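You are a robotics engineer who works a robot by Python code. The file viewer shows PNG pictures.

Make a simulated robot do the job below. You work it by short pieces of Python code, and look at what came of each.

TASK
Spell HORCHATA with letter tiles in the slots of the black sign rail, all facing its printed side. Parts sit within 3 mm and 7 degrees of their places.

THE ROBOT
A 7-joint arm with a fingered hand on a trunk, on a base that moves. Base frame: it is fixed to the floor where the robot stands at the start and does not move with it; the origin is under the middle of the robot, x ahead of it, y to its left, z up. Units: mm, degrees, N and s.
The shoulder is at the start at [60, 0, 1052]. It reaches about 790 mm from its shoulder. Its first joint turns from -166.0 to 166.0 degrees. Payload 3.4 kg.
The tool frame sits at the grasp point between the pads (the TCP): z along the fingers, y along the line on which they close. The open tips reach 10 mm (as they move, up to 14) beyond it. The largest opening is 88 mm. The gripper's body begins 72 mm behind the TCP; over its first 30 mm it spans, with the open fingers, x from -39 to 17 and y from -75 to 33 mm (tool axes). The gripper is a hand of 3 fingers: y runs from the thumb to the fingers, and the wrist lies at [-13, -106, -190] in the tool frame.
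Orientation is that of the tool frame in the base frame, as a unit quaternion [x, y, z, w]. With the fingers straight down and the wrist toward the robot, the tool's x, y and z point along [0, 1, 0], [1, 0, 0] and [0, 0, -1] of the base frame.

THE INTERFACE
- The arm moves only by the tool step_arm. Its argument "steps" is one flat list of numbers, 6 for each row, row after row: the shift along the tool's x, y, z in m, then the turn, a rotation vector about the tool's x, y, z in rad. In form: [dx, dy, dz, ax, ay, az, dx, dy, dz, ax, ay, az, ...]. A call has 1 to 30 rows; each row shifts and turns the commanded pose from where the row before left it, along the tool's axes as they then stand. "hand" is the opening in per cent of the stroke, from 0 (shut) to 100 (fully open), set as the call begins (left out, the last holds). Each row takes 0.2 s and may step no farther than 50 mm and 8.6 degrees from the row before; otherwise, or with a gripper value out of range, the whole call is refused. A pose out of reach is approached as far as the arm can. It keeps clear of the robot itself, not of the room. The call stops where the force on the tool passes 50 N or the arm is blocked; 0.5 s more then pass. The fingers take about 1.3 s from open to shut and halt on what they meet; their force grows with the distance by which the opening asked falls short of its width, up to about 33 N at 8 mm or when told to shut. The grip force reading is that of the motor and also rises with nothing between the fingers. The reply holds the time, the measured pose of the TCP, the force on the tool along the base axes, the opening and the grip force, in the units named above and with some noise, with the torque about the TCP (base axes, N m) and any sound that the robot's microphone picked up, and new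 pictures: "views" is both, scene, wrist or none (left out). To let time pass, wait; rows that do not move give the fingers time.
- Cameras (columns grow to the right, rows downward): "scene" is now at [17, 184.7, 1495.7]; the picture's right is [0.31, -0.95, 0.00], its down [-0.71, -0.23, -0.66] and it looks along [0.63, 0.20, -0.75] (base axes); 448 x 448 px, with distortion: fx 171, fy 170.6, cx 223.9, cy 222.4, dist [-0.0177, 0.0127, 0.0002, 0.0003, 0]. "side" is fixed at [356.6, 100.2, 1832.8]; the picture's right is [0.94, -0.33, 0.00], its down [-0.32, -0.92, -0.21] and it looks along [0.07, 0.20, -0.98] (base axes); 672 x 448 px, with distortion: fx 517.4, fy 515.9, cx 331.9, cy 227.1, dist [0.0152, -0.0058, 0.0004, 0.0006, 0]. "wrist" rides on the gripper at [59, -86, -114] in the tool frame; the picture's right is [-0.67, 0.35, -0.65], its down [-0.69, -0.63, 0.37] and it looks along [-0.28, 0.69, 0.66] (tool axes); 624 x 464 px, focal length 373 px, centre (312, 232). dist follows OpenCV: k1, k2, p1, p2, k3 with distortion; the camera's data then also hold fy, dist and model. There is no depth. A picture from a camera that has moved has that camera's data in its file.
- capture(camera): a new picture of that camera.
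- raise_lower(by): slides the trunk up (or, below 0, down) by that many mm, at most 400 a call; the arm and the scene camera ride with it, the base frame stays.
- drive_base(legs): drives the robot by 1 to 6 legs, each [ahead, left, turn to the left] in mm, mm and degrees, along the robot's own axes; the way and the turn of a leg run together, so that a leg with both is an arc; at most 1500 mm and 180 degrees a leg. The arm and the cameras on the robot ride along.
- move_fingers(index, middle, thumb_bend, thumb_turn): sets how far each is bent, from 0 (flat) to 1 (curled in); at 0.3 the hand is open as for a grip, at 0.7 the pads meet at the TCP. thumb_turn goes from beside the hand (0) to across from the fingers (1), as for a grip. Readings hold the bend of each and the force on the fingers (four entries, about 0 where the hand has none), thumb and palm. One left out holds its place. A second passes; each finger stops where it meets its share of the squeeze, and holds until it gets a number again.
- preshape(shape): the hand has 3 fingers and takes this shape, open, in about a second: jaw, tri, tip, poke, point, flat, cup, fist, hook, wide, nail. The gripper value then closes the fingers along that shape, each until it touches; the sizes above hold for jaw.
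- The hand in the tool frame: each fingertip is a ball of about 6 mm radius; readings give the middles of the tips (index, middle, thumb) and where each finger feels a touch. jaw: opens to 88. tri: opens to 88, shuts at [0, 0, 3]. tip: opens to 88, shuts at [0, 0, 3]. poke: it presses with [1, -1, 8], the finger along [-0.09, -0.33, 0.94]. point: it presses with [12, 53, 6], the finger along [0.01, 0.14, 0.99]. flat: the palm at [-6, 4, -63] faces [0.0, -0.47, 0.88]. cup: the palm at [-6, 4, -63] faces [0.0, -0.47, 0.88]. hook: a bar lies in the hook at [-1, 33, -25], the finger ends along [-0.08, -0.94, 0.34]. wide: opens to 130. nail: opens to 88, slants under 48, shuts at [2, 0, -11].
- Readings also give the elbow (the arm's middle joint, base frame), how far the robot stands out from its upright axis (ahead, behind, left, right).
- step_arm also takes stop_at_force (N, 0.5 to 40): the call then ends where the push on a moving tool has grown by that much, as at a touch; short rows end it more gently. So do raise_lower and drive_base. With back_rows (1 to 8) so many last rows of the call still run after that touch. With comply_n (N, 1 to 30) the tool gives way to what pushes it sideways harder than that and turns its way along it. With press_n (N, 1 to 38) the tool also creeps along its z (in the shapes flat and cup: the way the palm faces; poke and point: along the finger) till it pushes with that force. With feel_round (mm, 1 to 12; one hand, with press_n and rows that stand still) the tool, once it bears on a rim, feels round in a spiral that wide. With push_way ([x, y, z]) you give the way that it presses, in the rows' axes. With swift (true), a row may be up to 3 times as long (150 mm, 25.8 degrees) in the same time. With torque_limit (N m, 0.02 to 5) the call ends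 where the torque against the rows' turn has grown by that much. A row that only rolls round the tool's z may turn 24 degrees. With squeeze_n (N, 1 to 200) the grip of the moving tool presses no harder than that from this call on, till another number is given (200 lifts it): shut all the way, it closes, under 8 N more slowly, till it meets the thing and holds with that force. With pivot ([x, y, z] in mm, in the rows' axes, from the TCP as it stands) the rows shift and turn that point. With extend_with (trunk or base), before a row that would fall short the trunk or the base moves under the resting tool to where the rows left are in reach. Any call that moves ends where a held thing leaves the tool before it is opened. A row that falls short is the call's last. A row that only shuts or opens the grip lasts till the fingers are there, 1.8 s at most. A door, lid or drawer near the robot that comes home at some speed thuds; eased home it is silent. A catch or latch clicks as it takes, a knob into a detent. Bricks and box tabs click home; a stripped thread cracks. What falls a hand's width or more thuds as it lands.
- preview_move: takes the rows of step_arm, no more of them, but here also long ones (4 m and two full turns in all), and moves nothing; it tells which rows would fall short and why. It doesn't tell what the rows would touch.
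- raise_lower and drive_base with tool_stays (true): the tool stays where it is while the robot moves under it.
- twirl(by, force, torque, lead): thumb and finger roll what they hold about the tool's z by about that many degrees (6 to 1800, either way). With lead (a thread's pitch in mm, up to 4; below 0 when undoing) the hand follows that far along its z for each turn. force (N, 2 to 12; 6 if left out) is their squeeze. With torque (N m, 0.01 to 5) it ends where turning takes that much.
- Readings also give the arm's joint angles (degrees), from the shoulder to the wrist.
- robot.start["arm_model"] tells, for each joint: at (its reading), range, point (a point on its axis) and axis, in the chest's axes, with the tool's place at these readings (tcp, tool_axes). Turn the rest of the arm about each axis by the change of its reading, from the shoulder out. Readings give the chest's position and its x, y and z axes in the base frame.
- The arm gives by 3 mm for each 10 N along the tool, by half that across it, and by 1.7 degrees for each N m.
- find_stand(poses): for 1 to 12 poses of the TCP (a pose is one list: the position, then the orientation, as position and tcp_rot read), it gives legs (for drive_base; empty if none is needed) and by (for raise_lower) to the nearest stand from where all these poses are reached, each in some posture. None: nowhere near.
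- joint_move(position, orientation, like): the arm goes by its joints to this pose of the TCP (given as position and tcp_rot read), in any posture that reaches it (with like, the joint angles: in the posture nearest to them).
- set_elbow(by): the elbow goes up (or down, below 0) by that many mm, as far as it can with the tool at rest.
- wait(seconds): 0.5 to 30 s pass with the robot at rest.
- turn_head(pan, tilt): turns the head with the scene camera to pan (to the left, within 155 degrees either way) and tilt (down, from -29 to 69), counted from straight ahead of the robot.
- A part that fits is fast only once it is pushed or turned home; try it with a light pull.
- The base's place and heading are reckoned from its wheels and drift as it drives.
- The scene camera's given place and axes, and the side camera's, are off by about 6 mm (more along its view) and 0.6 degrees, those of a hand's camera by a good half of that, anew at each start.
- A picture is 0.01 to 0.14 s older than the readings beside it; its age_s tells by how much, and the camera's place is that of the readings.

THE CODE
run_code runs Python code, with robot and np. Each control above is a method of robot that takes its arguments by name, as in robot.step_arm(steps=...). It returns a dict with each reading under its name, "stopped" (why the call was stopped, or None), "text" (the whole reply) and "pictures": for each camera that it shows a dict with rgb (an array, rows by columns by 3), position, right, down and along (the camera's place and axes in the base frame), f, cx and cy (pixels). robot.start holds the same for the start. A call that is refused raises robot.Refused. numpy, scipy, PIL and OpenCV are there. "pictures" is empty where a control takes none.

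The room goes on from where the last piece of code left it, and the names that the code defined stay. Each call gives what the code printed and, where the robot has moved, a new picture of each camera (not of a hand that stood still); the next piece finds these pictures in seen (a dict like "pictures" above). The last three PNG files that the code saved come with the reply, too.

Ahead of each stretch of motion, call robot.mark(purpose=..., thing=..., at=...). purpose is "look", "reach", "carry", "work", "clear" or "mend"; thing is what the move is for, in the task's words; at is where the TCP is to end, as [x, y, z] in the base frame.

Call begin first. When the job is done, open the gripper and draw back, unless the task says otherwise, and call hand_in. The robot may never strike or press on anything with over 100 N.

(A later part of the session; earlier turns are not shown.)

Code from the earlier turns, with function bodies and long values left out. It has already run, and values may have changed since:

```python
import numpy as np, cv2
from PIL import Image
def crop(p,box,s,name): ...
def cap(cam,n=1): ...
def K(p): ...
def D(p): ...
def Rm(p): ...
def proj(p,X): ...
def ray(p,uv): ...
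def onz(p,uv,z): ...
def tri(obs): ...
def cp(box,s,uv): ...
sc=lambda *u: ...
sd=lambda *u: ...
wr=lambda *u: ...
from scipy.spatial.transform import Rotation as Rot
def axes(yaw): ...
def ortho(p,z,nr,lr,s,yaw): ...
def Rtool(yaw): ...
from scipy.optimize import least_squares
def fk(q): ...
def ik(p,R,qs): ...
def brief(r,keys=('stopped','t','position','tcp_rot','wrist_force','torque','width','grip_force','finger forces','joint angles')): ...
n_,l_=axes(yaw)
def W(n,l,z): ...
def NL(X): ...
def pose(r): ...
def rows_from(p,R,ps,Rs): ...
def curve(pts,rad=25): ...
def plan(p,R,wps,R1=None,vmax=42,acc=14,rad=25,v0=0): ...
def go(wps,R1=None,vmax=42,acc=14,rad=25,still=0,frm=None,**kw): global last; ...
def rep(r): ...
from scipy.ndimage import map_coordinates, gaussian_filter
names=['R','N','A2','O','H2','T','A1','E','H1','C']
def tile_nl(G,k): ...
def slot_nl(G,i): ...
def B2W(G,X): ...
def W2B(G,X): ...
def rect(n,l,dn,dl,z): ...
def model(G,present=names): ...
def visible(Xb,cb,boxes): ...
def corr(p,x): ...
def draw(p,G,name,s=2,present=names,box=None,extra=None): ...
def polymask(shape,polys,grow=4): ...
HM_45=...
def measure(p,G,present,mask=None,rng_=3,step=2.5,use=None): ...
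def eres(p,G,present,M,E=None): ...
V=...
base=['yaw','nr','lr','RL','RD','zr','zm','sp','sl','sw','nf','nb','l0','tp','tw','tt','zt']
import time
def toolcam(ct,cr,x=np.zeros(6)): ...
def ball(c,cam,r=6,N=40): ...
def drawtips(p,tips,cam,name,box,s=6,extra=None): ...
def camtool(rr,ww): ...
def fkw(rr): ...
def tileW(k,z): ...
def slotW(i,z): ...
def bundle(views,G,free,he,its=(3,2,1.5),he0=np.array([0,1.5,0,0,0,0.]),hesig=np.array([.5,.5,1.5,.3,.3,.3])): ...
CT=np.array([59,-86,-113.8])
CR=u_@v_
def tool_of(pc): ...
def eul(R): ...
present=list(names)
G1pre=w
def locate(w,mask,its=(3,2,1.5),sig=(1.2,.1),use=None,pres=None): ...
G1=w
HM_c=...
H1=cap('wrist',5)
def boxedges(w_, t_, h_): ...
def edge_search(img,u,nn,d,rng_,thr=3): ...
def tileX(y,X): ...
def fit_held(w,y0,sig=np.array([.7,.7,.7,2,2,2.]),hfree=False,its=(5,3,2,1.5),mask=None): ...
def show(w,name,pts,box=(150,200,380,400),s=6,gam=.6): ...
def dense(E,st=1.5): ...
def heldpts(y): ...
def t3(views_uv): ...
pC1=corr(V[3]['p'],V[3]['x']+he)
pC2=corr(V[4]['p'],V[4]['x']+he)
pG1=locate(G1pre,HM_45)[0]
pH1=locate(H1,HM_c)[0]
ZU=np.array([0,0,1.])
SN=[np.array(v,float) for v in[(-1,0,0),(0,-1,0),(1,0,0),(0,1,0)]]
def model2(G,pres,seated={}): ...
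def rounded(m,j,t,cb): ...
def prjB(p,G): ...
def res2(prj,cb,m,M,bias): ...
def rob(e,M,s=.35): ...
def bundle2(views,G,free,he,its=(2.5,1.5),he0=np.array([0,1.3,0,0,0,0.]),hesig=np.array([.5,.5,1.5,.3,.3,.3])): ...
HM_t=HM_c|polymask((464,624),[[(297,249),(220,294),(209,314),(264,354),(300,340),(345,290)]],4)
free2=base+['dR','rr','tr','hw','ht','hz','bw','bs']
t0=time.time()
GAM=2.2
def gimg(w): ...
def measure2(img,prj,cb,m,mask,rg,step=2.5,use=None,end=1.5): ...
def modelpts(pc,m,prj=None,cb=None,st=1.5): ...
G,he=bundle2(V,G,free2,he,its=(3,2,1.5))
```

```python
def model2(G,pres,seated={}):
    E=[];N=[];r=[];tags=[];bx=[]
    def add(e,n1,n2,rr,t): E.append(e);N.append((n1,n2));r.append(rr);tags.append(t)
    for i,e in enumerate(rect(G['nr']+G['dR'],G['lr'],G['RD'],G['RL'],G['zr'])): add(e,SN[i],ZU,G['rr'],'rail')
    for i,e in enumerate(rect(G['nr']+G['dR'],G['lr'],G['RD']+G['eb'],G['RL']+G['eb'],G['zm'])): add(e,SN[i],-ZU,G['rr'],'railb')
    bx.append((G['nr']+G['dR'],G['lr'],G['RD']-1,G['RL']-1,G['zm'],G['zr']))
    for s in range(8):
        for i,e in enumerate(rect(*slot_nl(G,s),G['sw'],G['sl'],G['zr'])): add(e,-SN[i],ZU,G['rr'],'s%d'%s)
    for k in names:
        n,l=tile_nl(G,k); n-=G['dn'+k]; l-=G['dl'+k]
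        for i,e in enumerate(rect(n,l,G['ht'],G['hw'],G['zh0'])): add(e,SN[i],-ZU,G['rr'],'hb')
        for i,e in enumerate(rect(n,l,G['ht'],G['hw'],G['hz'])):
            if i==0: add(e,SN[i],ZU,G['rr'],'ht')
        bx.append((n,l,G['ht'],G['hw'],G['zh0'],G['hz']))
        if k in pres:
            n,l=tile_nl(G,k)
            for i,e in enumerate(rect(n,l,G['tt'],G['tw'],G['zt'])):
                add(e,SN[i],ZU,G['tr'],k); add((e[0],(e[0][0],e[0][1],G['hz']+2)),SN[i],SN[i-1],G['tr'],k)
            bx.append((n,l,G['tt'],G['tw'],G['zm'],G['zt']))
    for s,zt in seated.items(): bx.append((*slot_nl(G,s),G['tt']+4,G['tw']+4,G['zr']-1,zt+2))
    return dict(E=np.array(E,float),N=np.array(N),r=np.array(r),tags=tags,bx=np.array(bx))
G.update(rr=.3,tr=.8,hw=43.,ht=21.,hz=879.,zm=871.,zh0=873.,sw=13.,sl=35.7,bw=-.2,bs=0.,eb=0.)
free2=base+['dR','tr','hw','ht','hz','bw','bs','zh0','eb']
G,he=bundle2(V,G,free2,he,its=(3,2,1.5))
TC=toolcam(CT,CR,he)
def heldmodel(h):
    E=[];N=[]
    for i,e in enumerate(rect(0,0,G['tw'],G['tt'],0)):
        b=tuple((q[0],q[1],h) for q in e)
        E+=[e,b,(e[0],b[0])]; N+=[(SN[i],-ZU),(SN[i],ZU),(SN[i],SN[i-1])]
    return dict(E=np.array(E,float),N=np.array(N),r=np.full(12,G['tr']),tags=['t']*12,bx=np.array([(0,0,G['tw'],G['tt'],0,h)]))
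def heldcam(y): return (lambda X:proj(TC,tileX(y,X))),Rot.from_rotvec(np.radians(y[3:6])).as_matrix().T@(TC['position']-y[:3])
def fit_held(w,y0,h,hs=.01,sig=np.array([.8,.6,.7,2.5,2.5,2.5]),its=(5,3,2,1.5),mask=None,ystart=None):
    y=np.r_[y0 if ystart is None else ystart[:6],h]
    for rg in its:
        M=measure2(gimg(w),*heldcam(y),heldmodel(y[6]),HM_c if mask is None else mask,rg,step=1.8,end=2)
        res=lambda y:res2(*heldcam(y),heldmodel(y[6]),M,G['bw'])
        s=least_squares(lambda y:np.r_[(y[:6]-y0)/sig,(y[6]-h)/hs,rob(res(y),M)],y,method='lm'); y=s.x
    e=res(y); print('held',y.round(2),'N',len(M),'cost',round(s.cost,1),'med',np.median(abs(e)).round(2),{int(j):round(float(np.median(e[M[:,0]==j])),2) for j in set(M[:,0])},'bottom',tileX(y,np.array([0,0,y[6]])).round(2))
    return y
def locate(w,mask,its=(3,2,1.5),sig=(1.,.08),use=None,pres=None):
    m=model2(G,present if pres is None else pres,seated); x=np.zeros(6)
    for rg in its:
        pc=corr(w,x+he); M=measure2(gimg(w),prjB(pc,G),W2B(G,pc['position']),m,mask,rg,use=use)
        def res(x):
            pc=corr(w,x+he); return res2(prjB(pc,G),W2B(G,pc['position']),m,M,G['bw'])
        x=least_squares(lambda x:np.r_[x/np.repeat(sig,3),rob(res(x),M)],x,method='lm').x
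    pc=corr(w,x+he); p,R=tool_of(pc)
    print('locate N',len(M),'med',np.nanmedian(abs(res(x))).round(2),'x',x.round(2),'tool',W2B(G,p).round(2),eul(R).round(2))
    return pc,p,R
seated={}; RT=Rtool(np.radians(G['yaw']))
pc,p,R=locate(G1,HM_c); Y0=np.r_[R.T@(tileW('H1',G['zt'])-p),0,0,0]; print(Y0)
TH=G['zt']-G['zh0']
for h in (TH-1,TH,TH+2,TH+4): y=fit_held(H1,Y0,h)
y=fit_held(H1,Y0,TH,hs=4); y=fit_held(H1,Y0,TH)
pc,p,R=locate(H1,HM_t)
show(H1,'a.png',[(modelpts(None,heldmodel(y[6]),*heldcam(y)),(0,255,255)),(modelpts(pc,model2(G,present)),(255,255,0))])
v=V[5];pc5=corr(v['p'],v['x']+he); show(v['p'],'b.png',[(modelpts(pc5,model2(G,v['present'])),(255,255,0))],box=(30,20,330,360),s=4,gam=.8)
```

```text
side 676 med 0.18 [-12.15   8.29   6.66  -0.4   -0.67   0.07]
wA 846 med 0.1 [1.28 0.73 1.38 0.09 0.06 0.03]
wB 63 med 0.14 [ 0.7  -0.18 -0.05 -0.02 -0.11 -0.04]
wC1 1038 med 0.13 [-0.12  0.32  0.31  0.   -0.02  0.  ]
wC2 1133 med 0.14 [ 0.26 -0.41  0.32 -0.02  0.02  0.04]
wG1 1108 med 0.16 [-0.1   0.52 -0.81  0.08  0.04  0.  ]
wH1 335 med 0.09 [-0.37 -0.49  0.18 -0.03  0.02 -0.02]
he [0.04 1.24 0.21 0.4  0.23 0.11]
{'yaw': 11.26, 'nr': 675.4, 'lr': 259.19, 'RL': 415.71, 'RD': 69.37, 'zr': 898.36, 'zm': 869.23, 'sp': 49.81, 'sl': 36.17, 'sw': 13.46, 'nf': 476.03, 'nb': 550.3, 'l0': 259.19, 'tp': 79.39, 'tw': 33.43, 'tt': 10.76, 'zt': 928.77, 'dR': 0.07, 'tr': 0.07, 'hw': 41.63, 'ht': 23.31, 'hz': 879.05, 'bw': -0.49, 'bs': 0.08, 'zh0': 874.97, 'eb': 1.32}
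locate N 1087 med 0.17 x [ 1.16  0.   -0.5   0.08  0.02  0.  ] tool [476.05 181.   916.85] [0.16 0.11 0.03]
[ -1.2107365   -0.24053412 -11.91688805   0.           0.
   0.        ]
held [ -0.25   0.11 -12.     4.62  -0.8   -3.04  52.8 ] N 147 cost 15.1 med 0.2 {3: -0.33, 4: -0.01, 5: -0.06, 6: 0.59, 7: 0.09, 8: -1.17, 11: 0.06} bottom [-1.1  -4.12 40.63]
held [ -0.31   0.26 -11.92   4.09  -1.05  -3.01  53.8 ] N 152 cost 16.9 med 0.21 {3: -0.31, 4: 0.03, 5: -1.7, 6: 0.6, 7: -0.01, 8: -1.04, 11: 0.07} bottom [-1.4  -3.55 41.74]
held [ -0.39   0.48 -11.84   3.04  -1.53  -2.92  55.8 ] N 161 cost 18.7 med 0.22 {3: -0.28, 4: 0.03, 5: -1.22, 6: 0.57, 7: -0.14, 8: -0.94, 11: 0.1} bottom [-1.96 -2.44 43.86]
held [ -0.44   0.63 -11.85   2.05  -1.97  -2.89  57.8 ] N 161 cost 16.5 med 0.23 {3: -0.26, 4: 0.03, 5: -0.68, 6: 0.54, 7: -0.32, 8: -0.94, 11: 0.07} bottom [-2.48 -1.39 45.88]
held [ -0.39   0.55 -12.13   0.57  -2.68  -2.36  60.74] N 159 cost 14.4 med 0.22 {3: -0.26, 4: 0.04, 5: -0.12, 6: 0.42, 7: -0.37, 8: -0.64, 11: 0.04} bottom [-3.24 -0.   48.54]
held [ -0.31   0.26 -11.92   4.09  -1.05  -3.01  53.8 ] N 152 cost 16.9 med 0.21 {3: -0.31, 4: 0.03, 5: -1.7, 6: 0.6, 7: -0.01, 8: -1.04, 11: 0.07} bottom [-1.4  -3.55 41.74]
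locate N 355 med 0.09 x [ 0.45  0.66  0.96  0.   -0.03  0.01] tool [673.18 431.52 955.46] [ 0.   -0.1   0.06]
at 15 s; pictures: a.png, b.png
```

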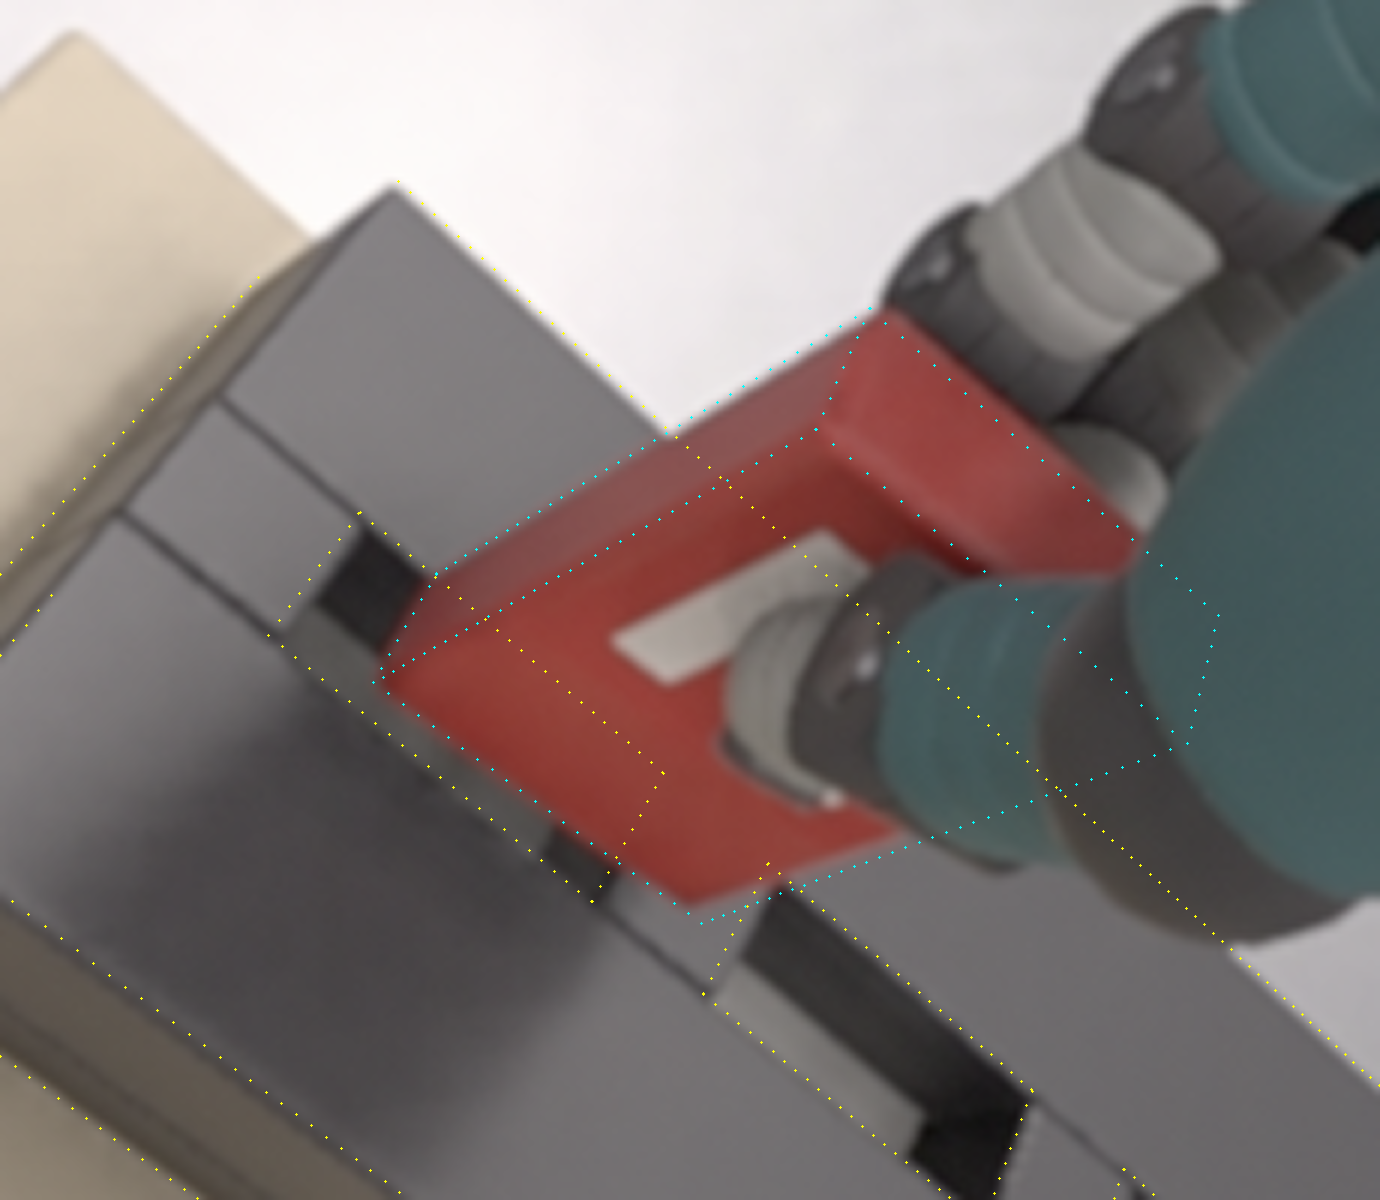

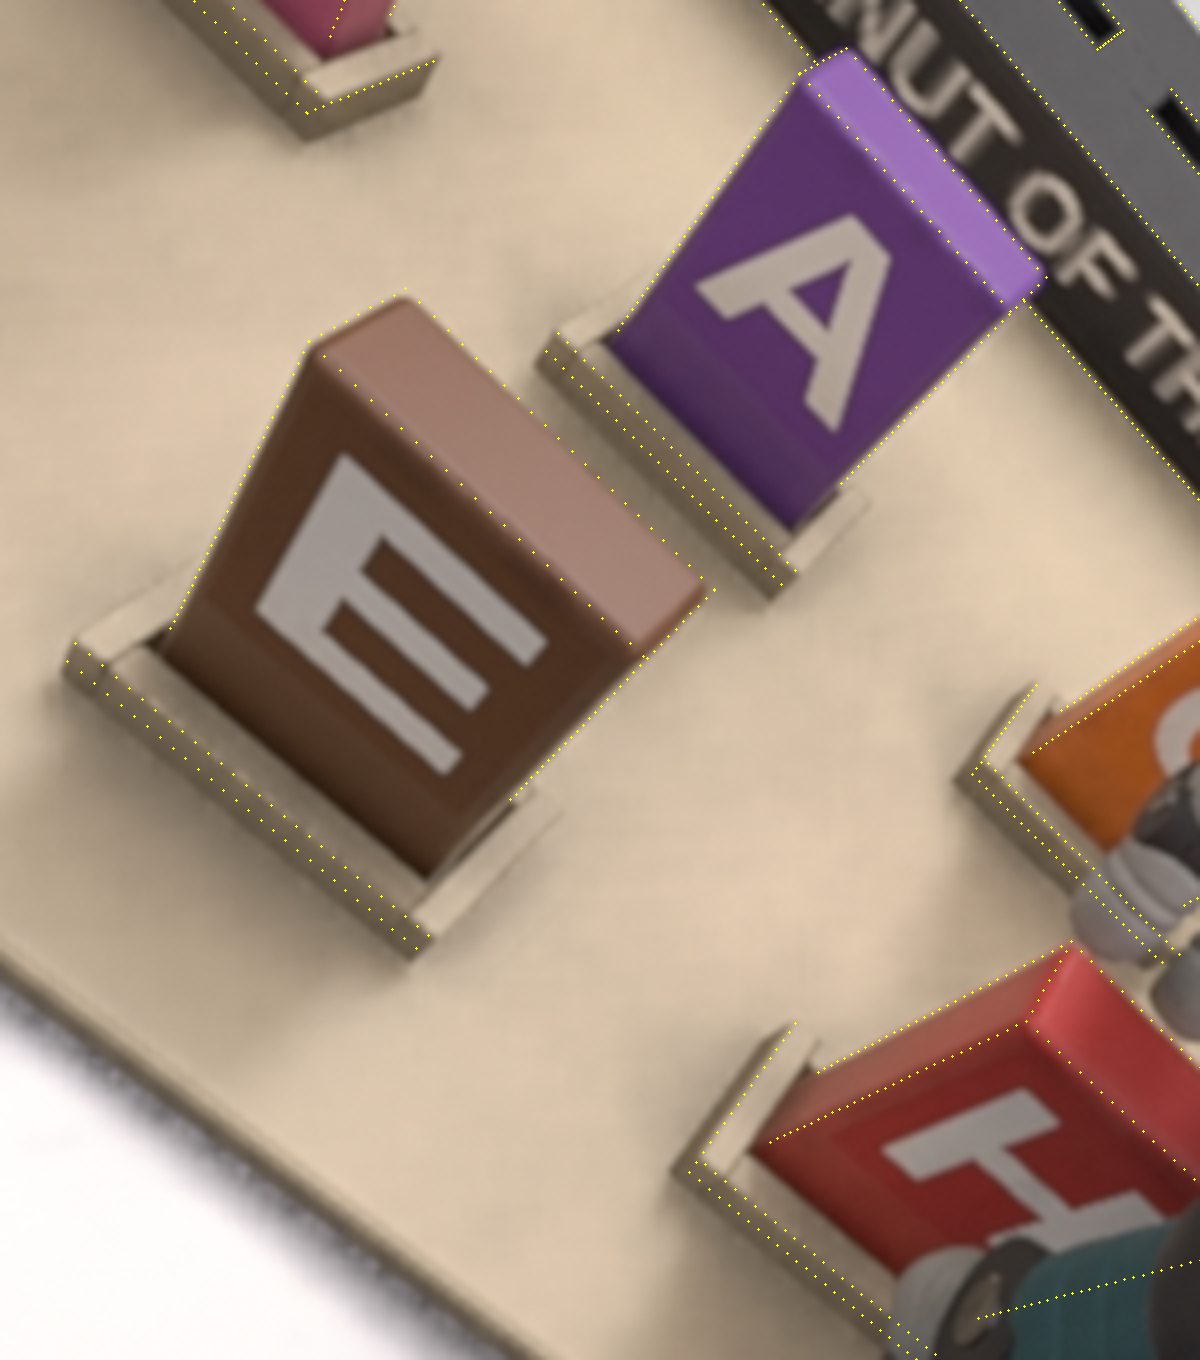

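```python
H1s=cap('side',8)
G.update(hw=43.,ht=22.,hz=878.5,zh0=871.5,eb=0.,zm=870.5,tr=.6)
_m2=model2
def model2(G,pres,seated={},holders=False):
    m=_m2(G,pres,seated); k=np.array([holders or t not in('hb','ht') for t in m['tags']])
    return dict(E=m['E'][k],N=m['N'][k],r=m['r'][k],tags=[t for t,q in zip(m['tags'],k) if q],bx=m['bx'])
free2=base+['dR','bw','bs']
G,he=bundle2(V,G,free2,he,its=(2.5,1.5)); TC=toolcam(CT,CR,he); RT=Rtool(np.radians(G['yaw']))
pc,p,R=locate(G1,HM_c); Y0=np.r_[R.T@(tileW('H1',G['zt'])-p),0,0,0]; print(Y0)
pc,p,R=locate(H1,HM_t)
SIDE=corr(V[0]['p'],V[0]['x'])
def sidecam(y,p,R):
    Rt=Rot.from_rotvec(np.radians(y[3:6])).as_matrix()
    return (lambda X:proj(SIDE,tileX(y,X)@R.T+p)),Rt.T@(R.T@(SIDE['position']-p)-y[:3])
ims=[]
for h in (54,58,62):
    y=fit_held(H1,Y0,h); show(H1s,'a.png',[(modelpts(None,heldmodel(h),*sidecam(y,p,R),st=3),(0,255,255)),(modelpts(SIDE,model2(G,present),st=3),(255,255,0))],box=(350,45,385,95),s=15); ims.append(np.array(Image.open('a.png')))
Image.fromarray(np.hstack(ims)).save('a.png')
v=V[5];pc5=corr(v['p'],v['x']+he); show(v['p'],'b.png',[(modelpts(pc5,model2(G,v['present'],holders=True)),(255,255,0))],box=(30,20,330,360),s=4,gam=.8)
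```

```text
side 541 med 0.14 [-7.07  0.47 -0.19  0.06 -0.37  0.04]
wA 716 med 0.08 [1.07 1.52 0.57 0.09 0.06 0.03]
wB 44 med 0.11 [ 0.67  0.03  0.13  0.02 -0.08 -0.02]
wC1 857 med 0.1 [-0.24  0.23 -0.18  0.02 -0.01  0.01]
wC2 894 med 0.11 [ 0.41 -0.63  0.22 -0.02  0.04  0.04]
wG1 844 med 0.14 [-0.09  0.35 -0.77  0.06  0.03 -0.01]
wH1 343 med 0.14 [-0.44 -0.09  0.69 -0.07 -0.01 -0.03]
he [0.02 1.29 0.27 0.26 0.19 0.14]
{'yaw': 11.37, 'nr': 675.87, 'lr': 259.72, 'RL': 415.23, 'RD': 69.48, 'zr': 898.98, 'zm': 869.42, 'sp': 49.88, 'sl': 36.23, 'sw': 13.4, 'nf': 476.56, 'nb': 551.29, 'l0': 259.75, 'tp': 79.58, 'tw': 33.6, 'tt': 11.17, 'zt': 928.82, 'dR': -0.03, 'bw': -0.41, 'bs': 0.38}
locate N 797 med 0.13 x [ 1.12 -0.18 -0.48  0.08  0.   -0.01] tool [476.06 181.36 916.91] [ 0.16  0.09 -0.08]
[ -1.20385196   0.28853145 -11.91356167   0.           0.
   0.        ]
locate N 346 med 0.13 x [-0.45 -0.01  0.74 -0.08 -0.02 -0.03] tool [673.6  432.69 955.29] [ 0.06 -0.15 -0.01]
held [ -0.28   0.81 -11.87   4.07  -0.98  -3.19  54.  ] N 155 cost 18.7 med 0.24 {3: -0.41, 4: 0.03, 5: -1.46, 6: 0.75, 7: 0.02, 8: -1.24, 11: 0.09} bottom [-1.3  -3.   41.99]
held [ -0.42   1.17 -11.78   2.01  -1.9   -3.04  58.  ] N 162 cost 16.4 med 0.23 {3: -0.35, 4: 0.03, 5: -0.41, 6: 0.66, 7: -0.23, 8: -1.04, 11: 0.07} bottom [-2.39 -0.81 46.15]
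held [ -0.23   0.85 -12.39  -0.07  -2.96  -2.07  62.  ] N 160 cost 13.5 med 0.26 {3: -0.25, 4: -0.03, 5: 0.04, 6: 0.49, 7: -0.12, 8: -0.63, 11: 0.03} bottom [-3.44  0.98 49.53]
at 15 s; pictures: a.png, b.png
```

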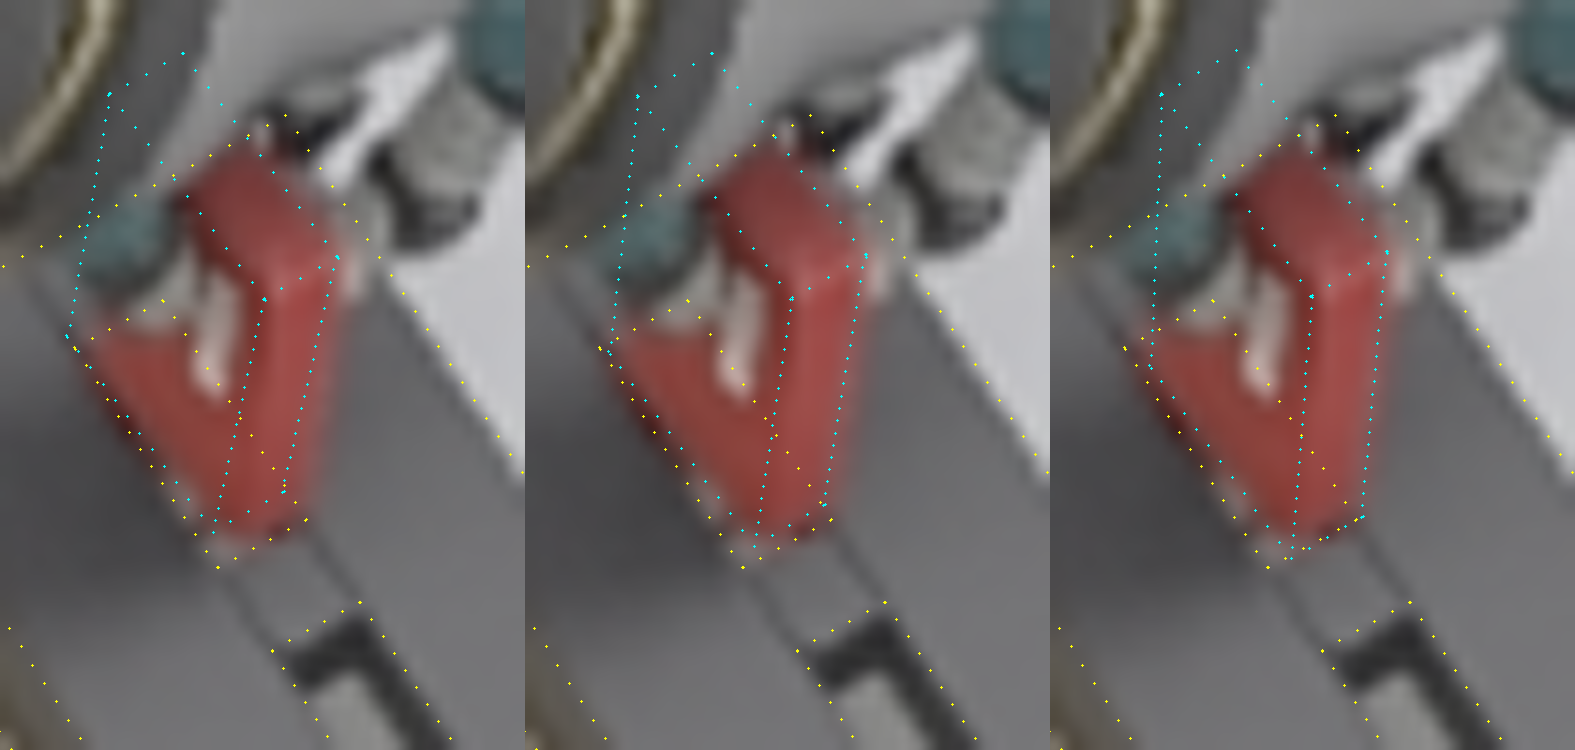

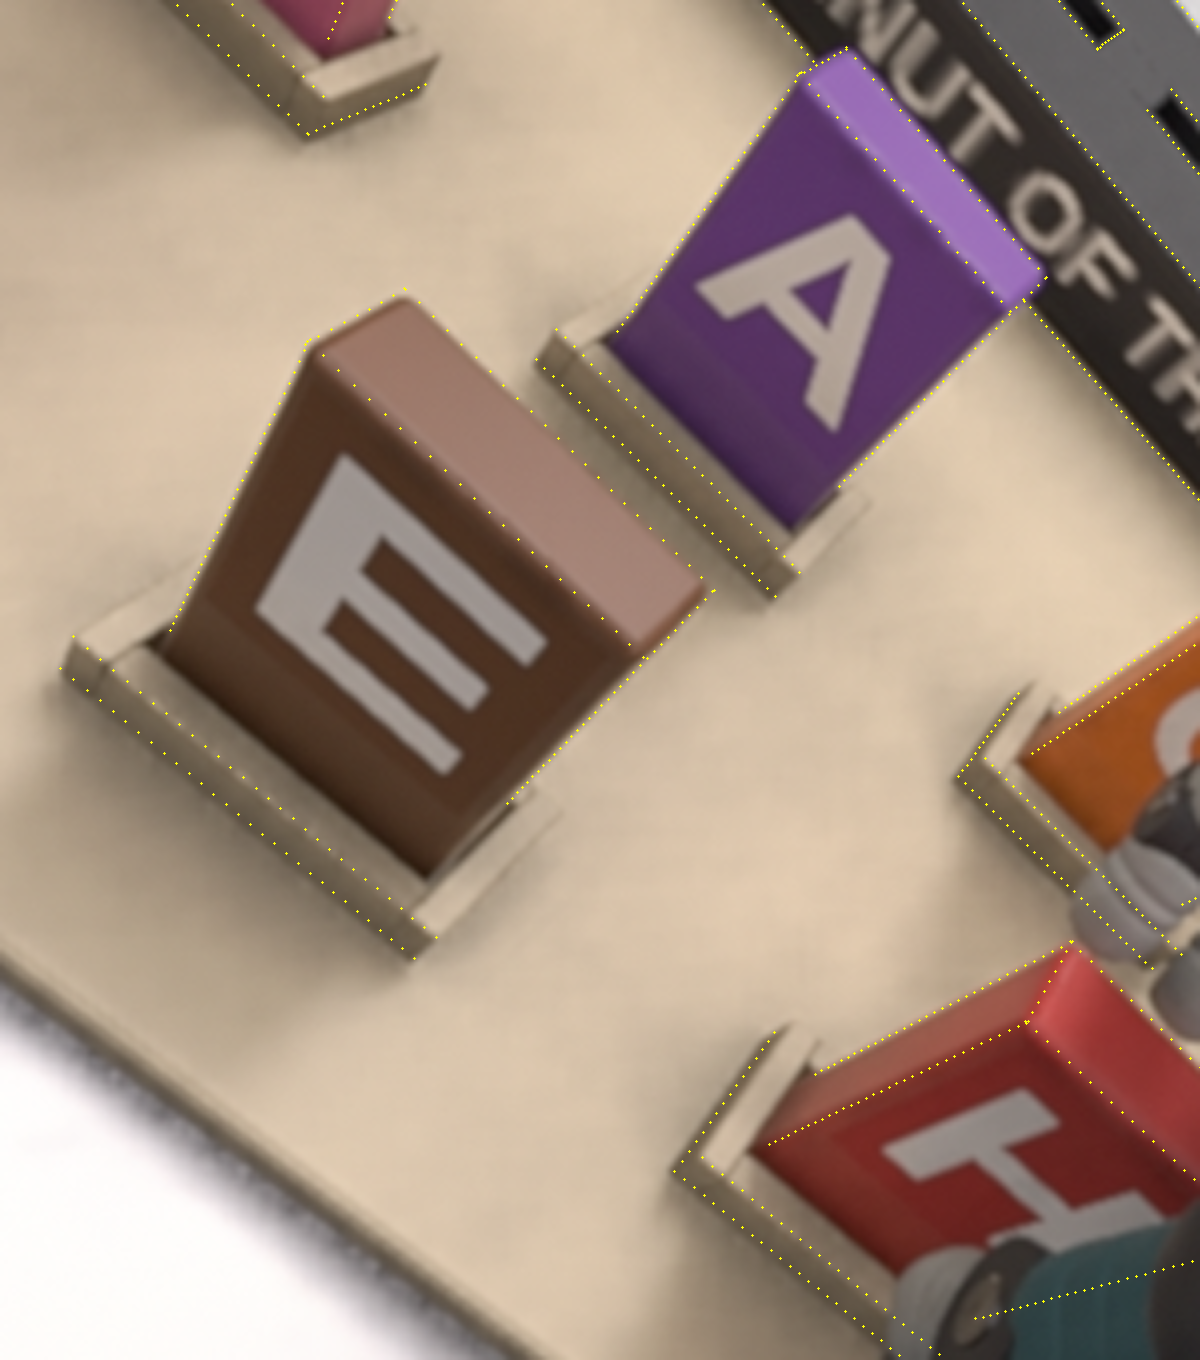

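```python
def fit_joint(w,ws,p,R,y0,h,smask,hs=.01,sig=np.array([.8,.6,.7,2.5,2.5,2.5]),ystart=None):
    y=np.r_[y0 if ystart is None else ystart[:6],h]
    for rg in (4,2.5,1.5):
        M=measure2(gimg(w),*heldcam(y),heldmodel(y[6]),HM_c,rg,step=1.8,end=2)
        Ms=measure2(gimg(ws),*sidecam(y,p,R),heldmodel(y[6]),smask,1.5,step=1.2,end=2)
        res=lambda y:res2(*heldcam(y),heldmodel(y[6]),M,G['bw']); rs=lambda y:res2(*sidecam(y,p,R),heldmodel(y[6]),Ms,G['bs'])
        y=least_squares(lambda y:np.r_[(y[:6]-y0)/sig,(y[6]-h)/hs,rob(res(y),M),rob(rs(y),Ms)],y,method='lm').x
    print('joint',y.round(2),len(M),len(Ms),np.median(abs(res(y))).round(2),np.median(abs(rs(y))).round(2),'bottom',tileX(y,np.array([0,0,y[6]])).round(2)); return y
sm=np.ones((448,672),bool); sm[62:84,350:376]=False; sm[50:69,350:365]=True
y=fit_held(H1,Y0,59.7)
yj=fit_joint(H1,H1s,p,R,Y0,59.7,sm,hs=3,ystart=y)
yj=fit_joint(H1,H1s,p,R,Y0,59.7,sm,ystart=y)
print(slot_nl(G,0),G['zr'],W2B(G,p+R@tileX(yj,np.array([0,0,yj[6]]))))
```

```text
held [ -0.37   1.08 -11.98   1.1   -2.34  -2.65  59.7 ] N 161 cost 14.5 med 0.21 {3: -0.37, 4: 0.06, 5: -0.17, 6: 0.52, 7: -0.22, 8: -0.92, 11: 0.07} bottom [-2.840e+00 -1.000e-02  4.766e+01]
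joint [ -0.36   1.11 -12.08   0.66  -2.6   -2.47  60.73] 162 33 0.22 0.35 bottom [-3.13  0.47 48.58]
joint [ -0.45   1.27 -11.83   1.21  -2.31  -2.74  59.7 ] 163 34 0.21 0.36 bottom [-2.88  0.06 47.81]
(np.float64(675.873181409425), np.float64(434.30998874567507)) 898.9772261014879 [673.79227363 429.86078163 907.47415186]
at 15 s; pictures: none, as the robot has not moved
```

```python
TH=60.
def place_pose(y,i,zb,dn=0,dl=0):
    Rt=Rot.from_rotvec(np.radians(y[3:6])).as_matrix(); R1=RT@Rt.T
    n,l=slot_nl(G,i); return B2W(G,[n+dn,l+dl,zb])-R1@tileX(y,np.array([0,0,y[6]])),R1
def foot(y,p,R,i):
    b=W2B(G,p+R@tileX(y,np.array([0,0,y[6]])))-[*slot_nl(G,i),G['zr']]
    e=eul(R@Rot.from_rotvec(np.radians(y[3:6])).as_matrix()); print('foot vs slot',b.round(2),'tilt',e.round(2)); return b,e
def tilemask(y):
    u=proj(TC,tileX(y,dense(boxedges(G['tw'],G['tt'],y[6]),10))); return HM_c|polymask((464,624),[cv2.convexHull(u.astype(np.int32))[:,0]],5)
def look_held(i,y0,ystart=None,n=4,pic='a.png'):
    w=cap('wrist',n); y=fit_held(w,y0,TH,ystart=ystart); pc,p,R=locate(w,tilemask(y)); b,e=foot(y,p,R,i)
    show(w,pic,[(modelpts(None,heldmodel(y[6]),*heldcam(y)),(0,255,255)),(modelpts(pc,model2(G,present,seated)),(255,255,0))],box=(150,220,370,400),s=5)
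    return w,y,p,R,b,e
y=fit_held(H1,Y0,TH)
p1,R1=place_pose(y,0,G['zr']+3)
go([p1],R1=R1,frm=(p,R),acc=4)
w,y,p,R,b,e=look_held(0,Y0,y)
```

```text
held [ -0.35   1.04 -12.04   0.94  -2.42  -2.62  60.  ] N 162 cost 14.5 med 0.22 {3: -0.39, 4: 0.04, 5: -0.14, 6: 0.55, 7: -0.2, 8: -0.79, 11: 0.06} bottom [-2.91  0.12 47.9 ]
t 15.7 stop None nlz [675.2 437.1 948.9] rot [ 2.44 -0.81 -2.54] F [ 0.3 -0.7 -0.3] w 4.4 g 19.3 ff [14.0, 7.1, 0.0, 0.1, 20.9, 0.0] q [-164.0, -55.0, -116.0, 79.0, -84.0, 54.0, 68.0]
held [ -0.32   1.14 -12.05   1.05  -2.45  -2.87  60.  ] N 161 cost 15.8 med 0.26 {3: -0.4, 4: 0.1, 5: -0.08, 6: 0.64, 7: -0.43, 8: -1.02, 11: 0.09} bottom [-2.91  0.1  47.89]
locate N 314 med 0.15 x [-0.32  0.02 -2.79 -0.04 -0.04  0.16] tool [674.98 437.17 949.34] [ 2.31 -0.77 -2.48]
foot vs slot [-0.23  1.87  2.4 ] tilt [-0.14  0.27  0.4 ]
at 16 s; pictures: scene, wrist, side, a.png
```

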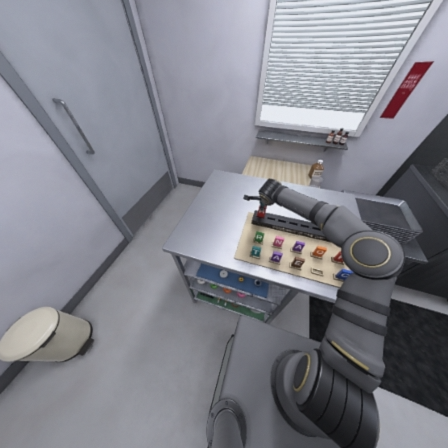

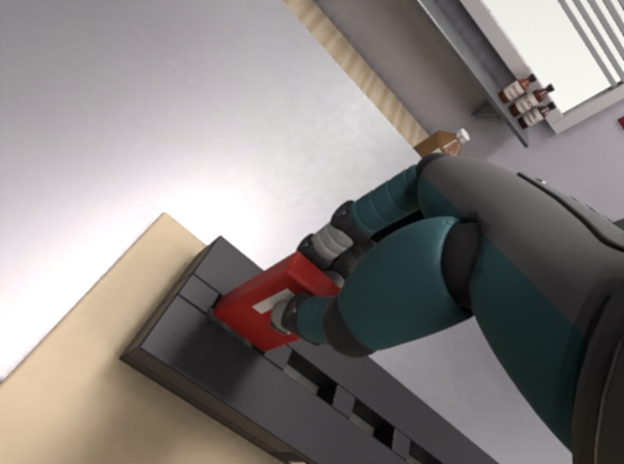

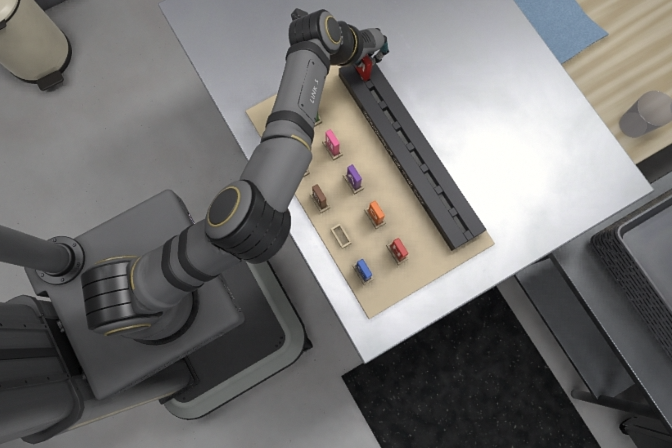

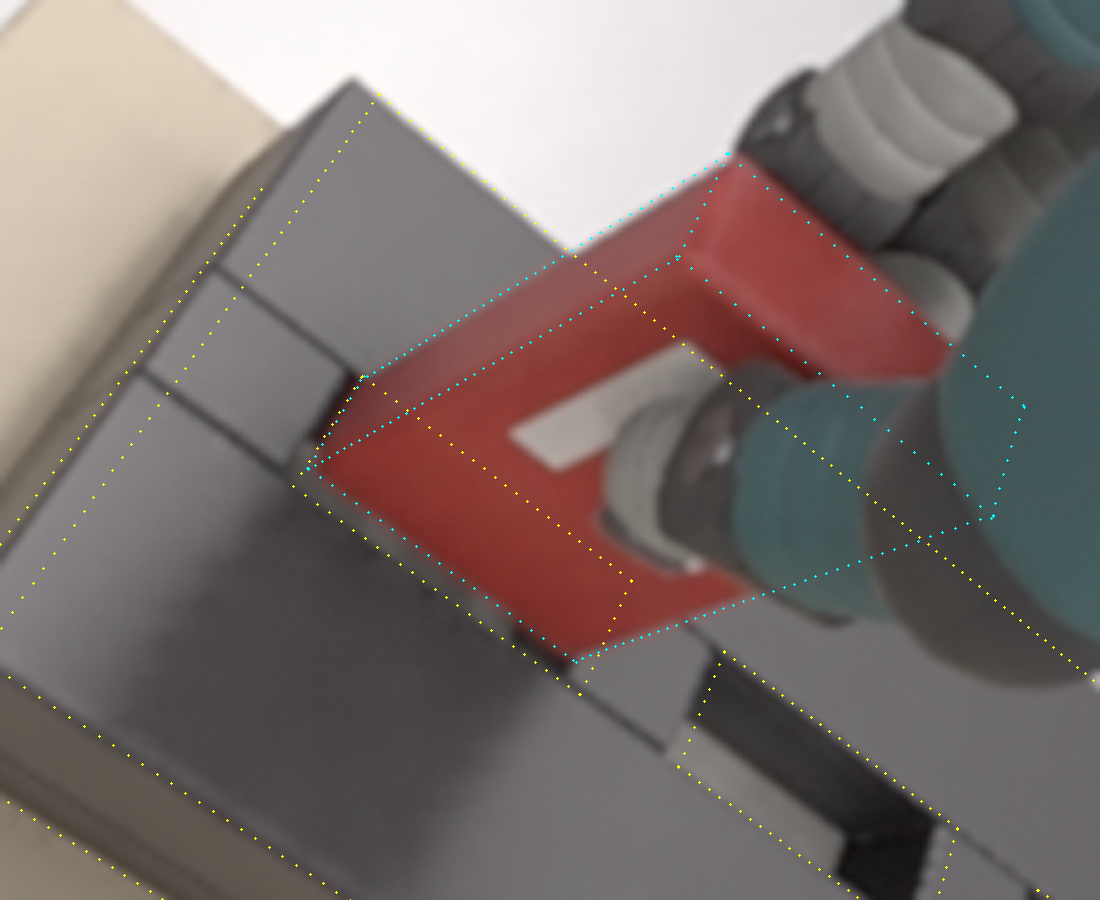

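```python
def locate(w,mask,its=(2.5,1.5,1.5),sig=(1.3,.08),use=None,pres=None,starts=(-3,-1.5,0,1.5,3),verbose=False):
    m=model2(G,present if pres is None else pres,seated); best=None
    dirs=m['E'][:,1]-m['E'][:,0]; cross=np.abs(dirs[:,0])>1
    for dl in starts:
        x=np.r_[Rm(w)@l_*dl,0,0,0]
        for rg in its:
            pc=corr(w,x+he); M=measure2(gimg(w),prjB(pc,G),W2B(G,pc['position']),m,mask,rg,use=use)
            def res(x):
                pc=corr(w,x+he); return res2(prjB(pc,G),W2B(G,pc['position']),m,M,G['bw'])
            x=least_squares(lambda x:np.r_[x/np.repeat(sig,3),rob(res(x),M)],x,method='lm').x
        e=np.nan_to_num(res(x),nan=9); sc_=(np.exp(-.5*(e/.4)**2)*np.where(cross[M[:,0].astype(int)],2,1)).sum()
        if verbose: print(dl,round(sc_,1),x.round(2))
        if best is None or sc_>best[0]: best=(sc_,x,len(M),np.median(abs(e)))
    sc_,x,N,med=best; pc=corr(w,x+he); p,R=tool_of(pc)
    print('locate N',N,'med',med.round(2),'x',x.round(2),'tool',W2B(G,p).round(2),eul(R).round(2))
    return pc,p,R
pc,p,R=locate(w,tilemask(y),verbose=True); foot(y,p,R,0)
show(w,'a.png',[(modelpts(None,heldmodel(y[6]),*heldcam(y)),(0,255,255)),(modelpts(pc,model2(G,present,seated)),(255,255,0))],box=(110,220,400,464),s=5)
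```

```text
-3 327.5 [ 2.44  2.67 -1.56 -0.07 -0.04  0.17]
-1.5 311.4 [ 1.    1.26 -2.29 -0.04 -0.06  0.16]
0 265.5 [-0.32  0.03 -2.83 -0.05 -0.05  0.16]
1.5 268.5 [-1.23 -0.83 -3.21 -0.06 -0.01  0.16]
3 268.5 [-1.23 -0.83 -3.21 -0.06 -0.01  0.16]
locate N 359 med 0.15 x [ 2.44  2.67 -1.56 -0.07 -0.04  0.17] tool [674.99 433.19 949.22] [ 2.31 -0.79 -2.46]
foot vs slot [-0.2  -2.11  2.28] tilt [-0.14  0.25  0.41]
at 16 s; pictures: a.png
```

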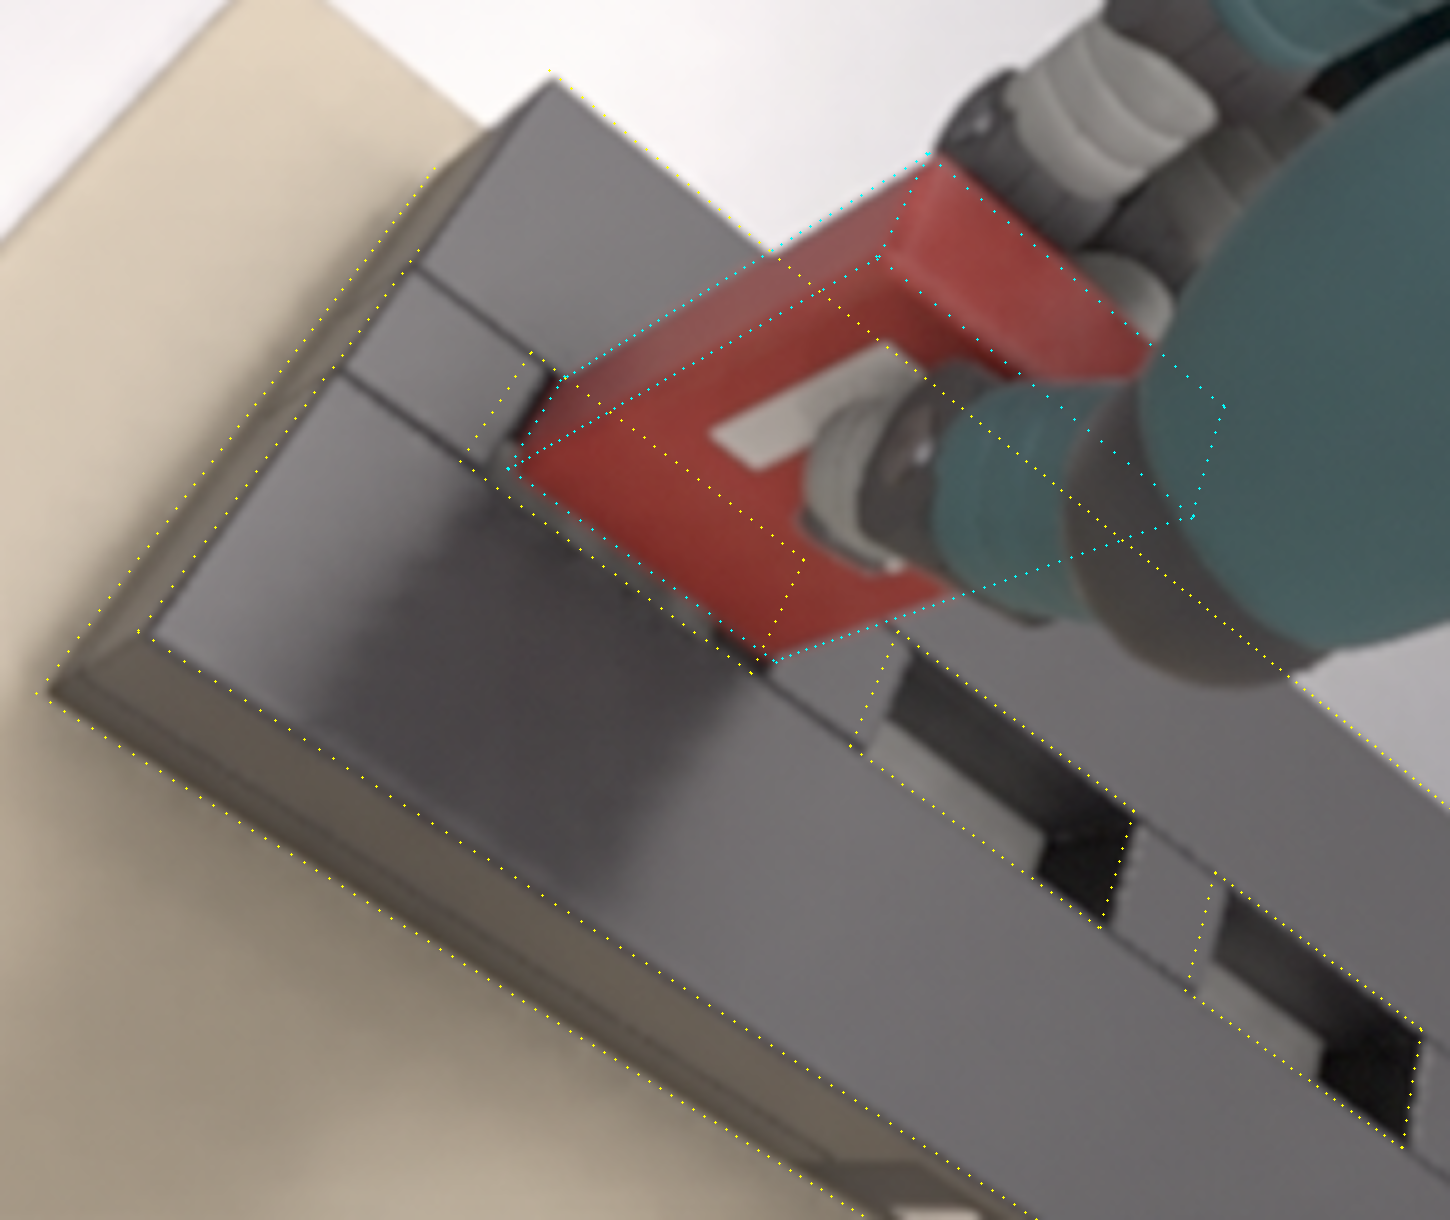

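```python
def locate(w,mask,its=(3,2,1.5),sig=(1.5,.1),use=None,pres=None,starts=(-2.5,0,2.5),verbose=False):
    m=model2(G,present if pres is None else pres,seated); best=None
    cross=np.abs((m['E'][:,1]-m['E'][:,0])[:,0])>1
    k=np.array([not(c and t.startswith('rail')) for c,t in zip(cross,m['tags'])])
    m=dict(E=m['E'][k],N=m['N'][k],r=m['r'][k],tags=[t for t,q in zip(m['tags'],k) if q],bx=m['bx']); cross=cross[k]
    for dl in starts:
        x=np.r_[Rm(w)@l_*dl,0,0,0]
        for rg in its:
            pc=corr(w,x+he); M=measure2(gimg(w),prjB(pc,G),W2B(G,pc['position']),m,mask,rg,use=use,step=2)
            def res(x):
                pc=corr(w,x+he); return res2(prjB(pc,G),W2B(G,pc['position']),m,M,G['bw'])
            wt=np.where(cross[M[:,0].astype(int)],1.6,1)
            x=least_squares(lambda x:np.r_[x/np.repeat(sig,3),wt*rob(res(x),M,.35*rg/1.5)],x,method='lm').x
        e=np.nan_to_num(res(x),nan=9); sc_=(np.exp(-.5*(e/.5)**2)*wt**2).sum()
        if verbose: print(dl,round(sc_,1),x.round(2))
        if best is None or sc_>best[0]: best=(sc_,x,len(M),np.median(abs(e)))
    sc_,x,N,med=best; pc=corr(w,x+he); p,R=tool_of(pc)
    print('locate N',N,'med',med.round(2),'x',x.round(2),'tool',W2B(G,p).round(2),eul(R).round(2))
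    return pc,p,R
pc,p,R=locate(w,tilemask(y),verbose=True); foot(y,p,R,0)
show(w,'a.png',[(modelpts(None,heldmodel(y[6]),*heldcam(y)),(0,255,255)),(modelpts(pc,model2(G,present,seated)),(255,255,0))],box=(110,220,400,464),s=5)
```

```text
-2.5 307.0 [ 0.8   1.39 -2.25 -0.06 -0.12  0.18]
0 306.3 [ 0.81  1.37 -2.25 -0.06 -0.11  0.18]
2.5 222.8 [-1.24 -0.56 -3.05 -0.09 -0.03  0.17]
locate N 330 med 0.13 x [ 0.8   1.39 -2.25 -0.06 -0.12  0.18] tool [674.9  435.22 949.28] [ 2.26 -0.83 -2.49]
foot vs slot [-0.26 -0.12  2.34] tilt [-0.19  0.22  0.39]
at 16 s; pictures: a.png
```

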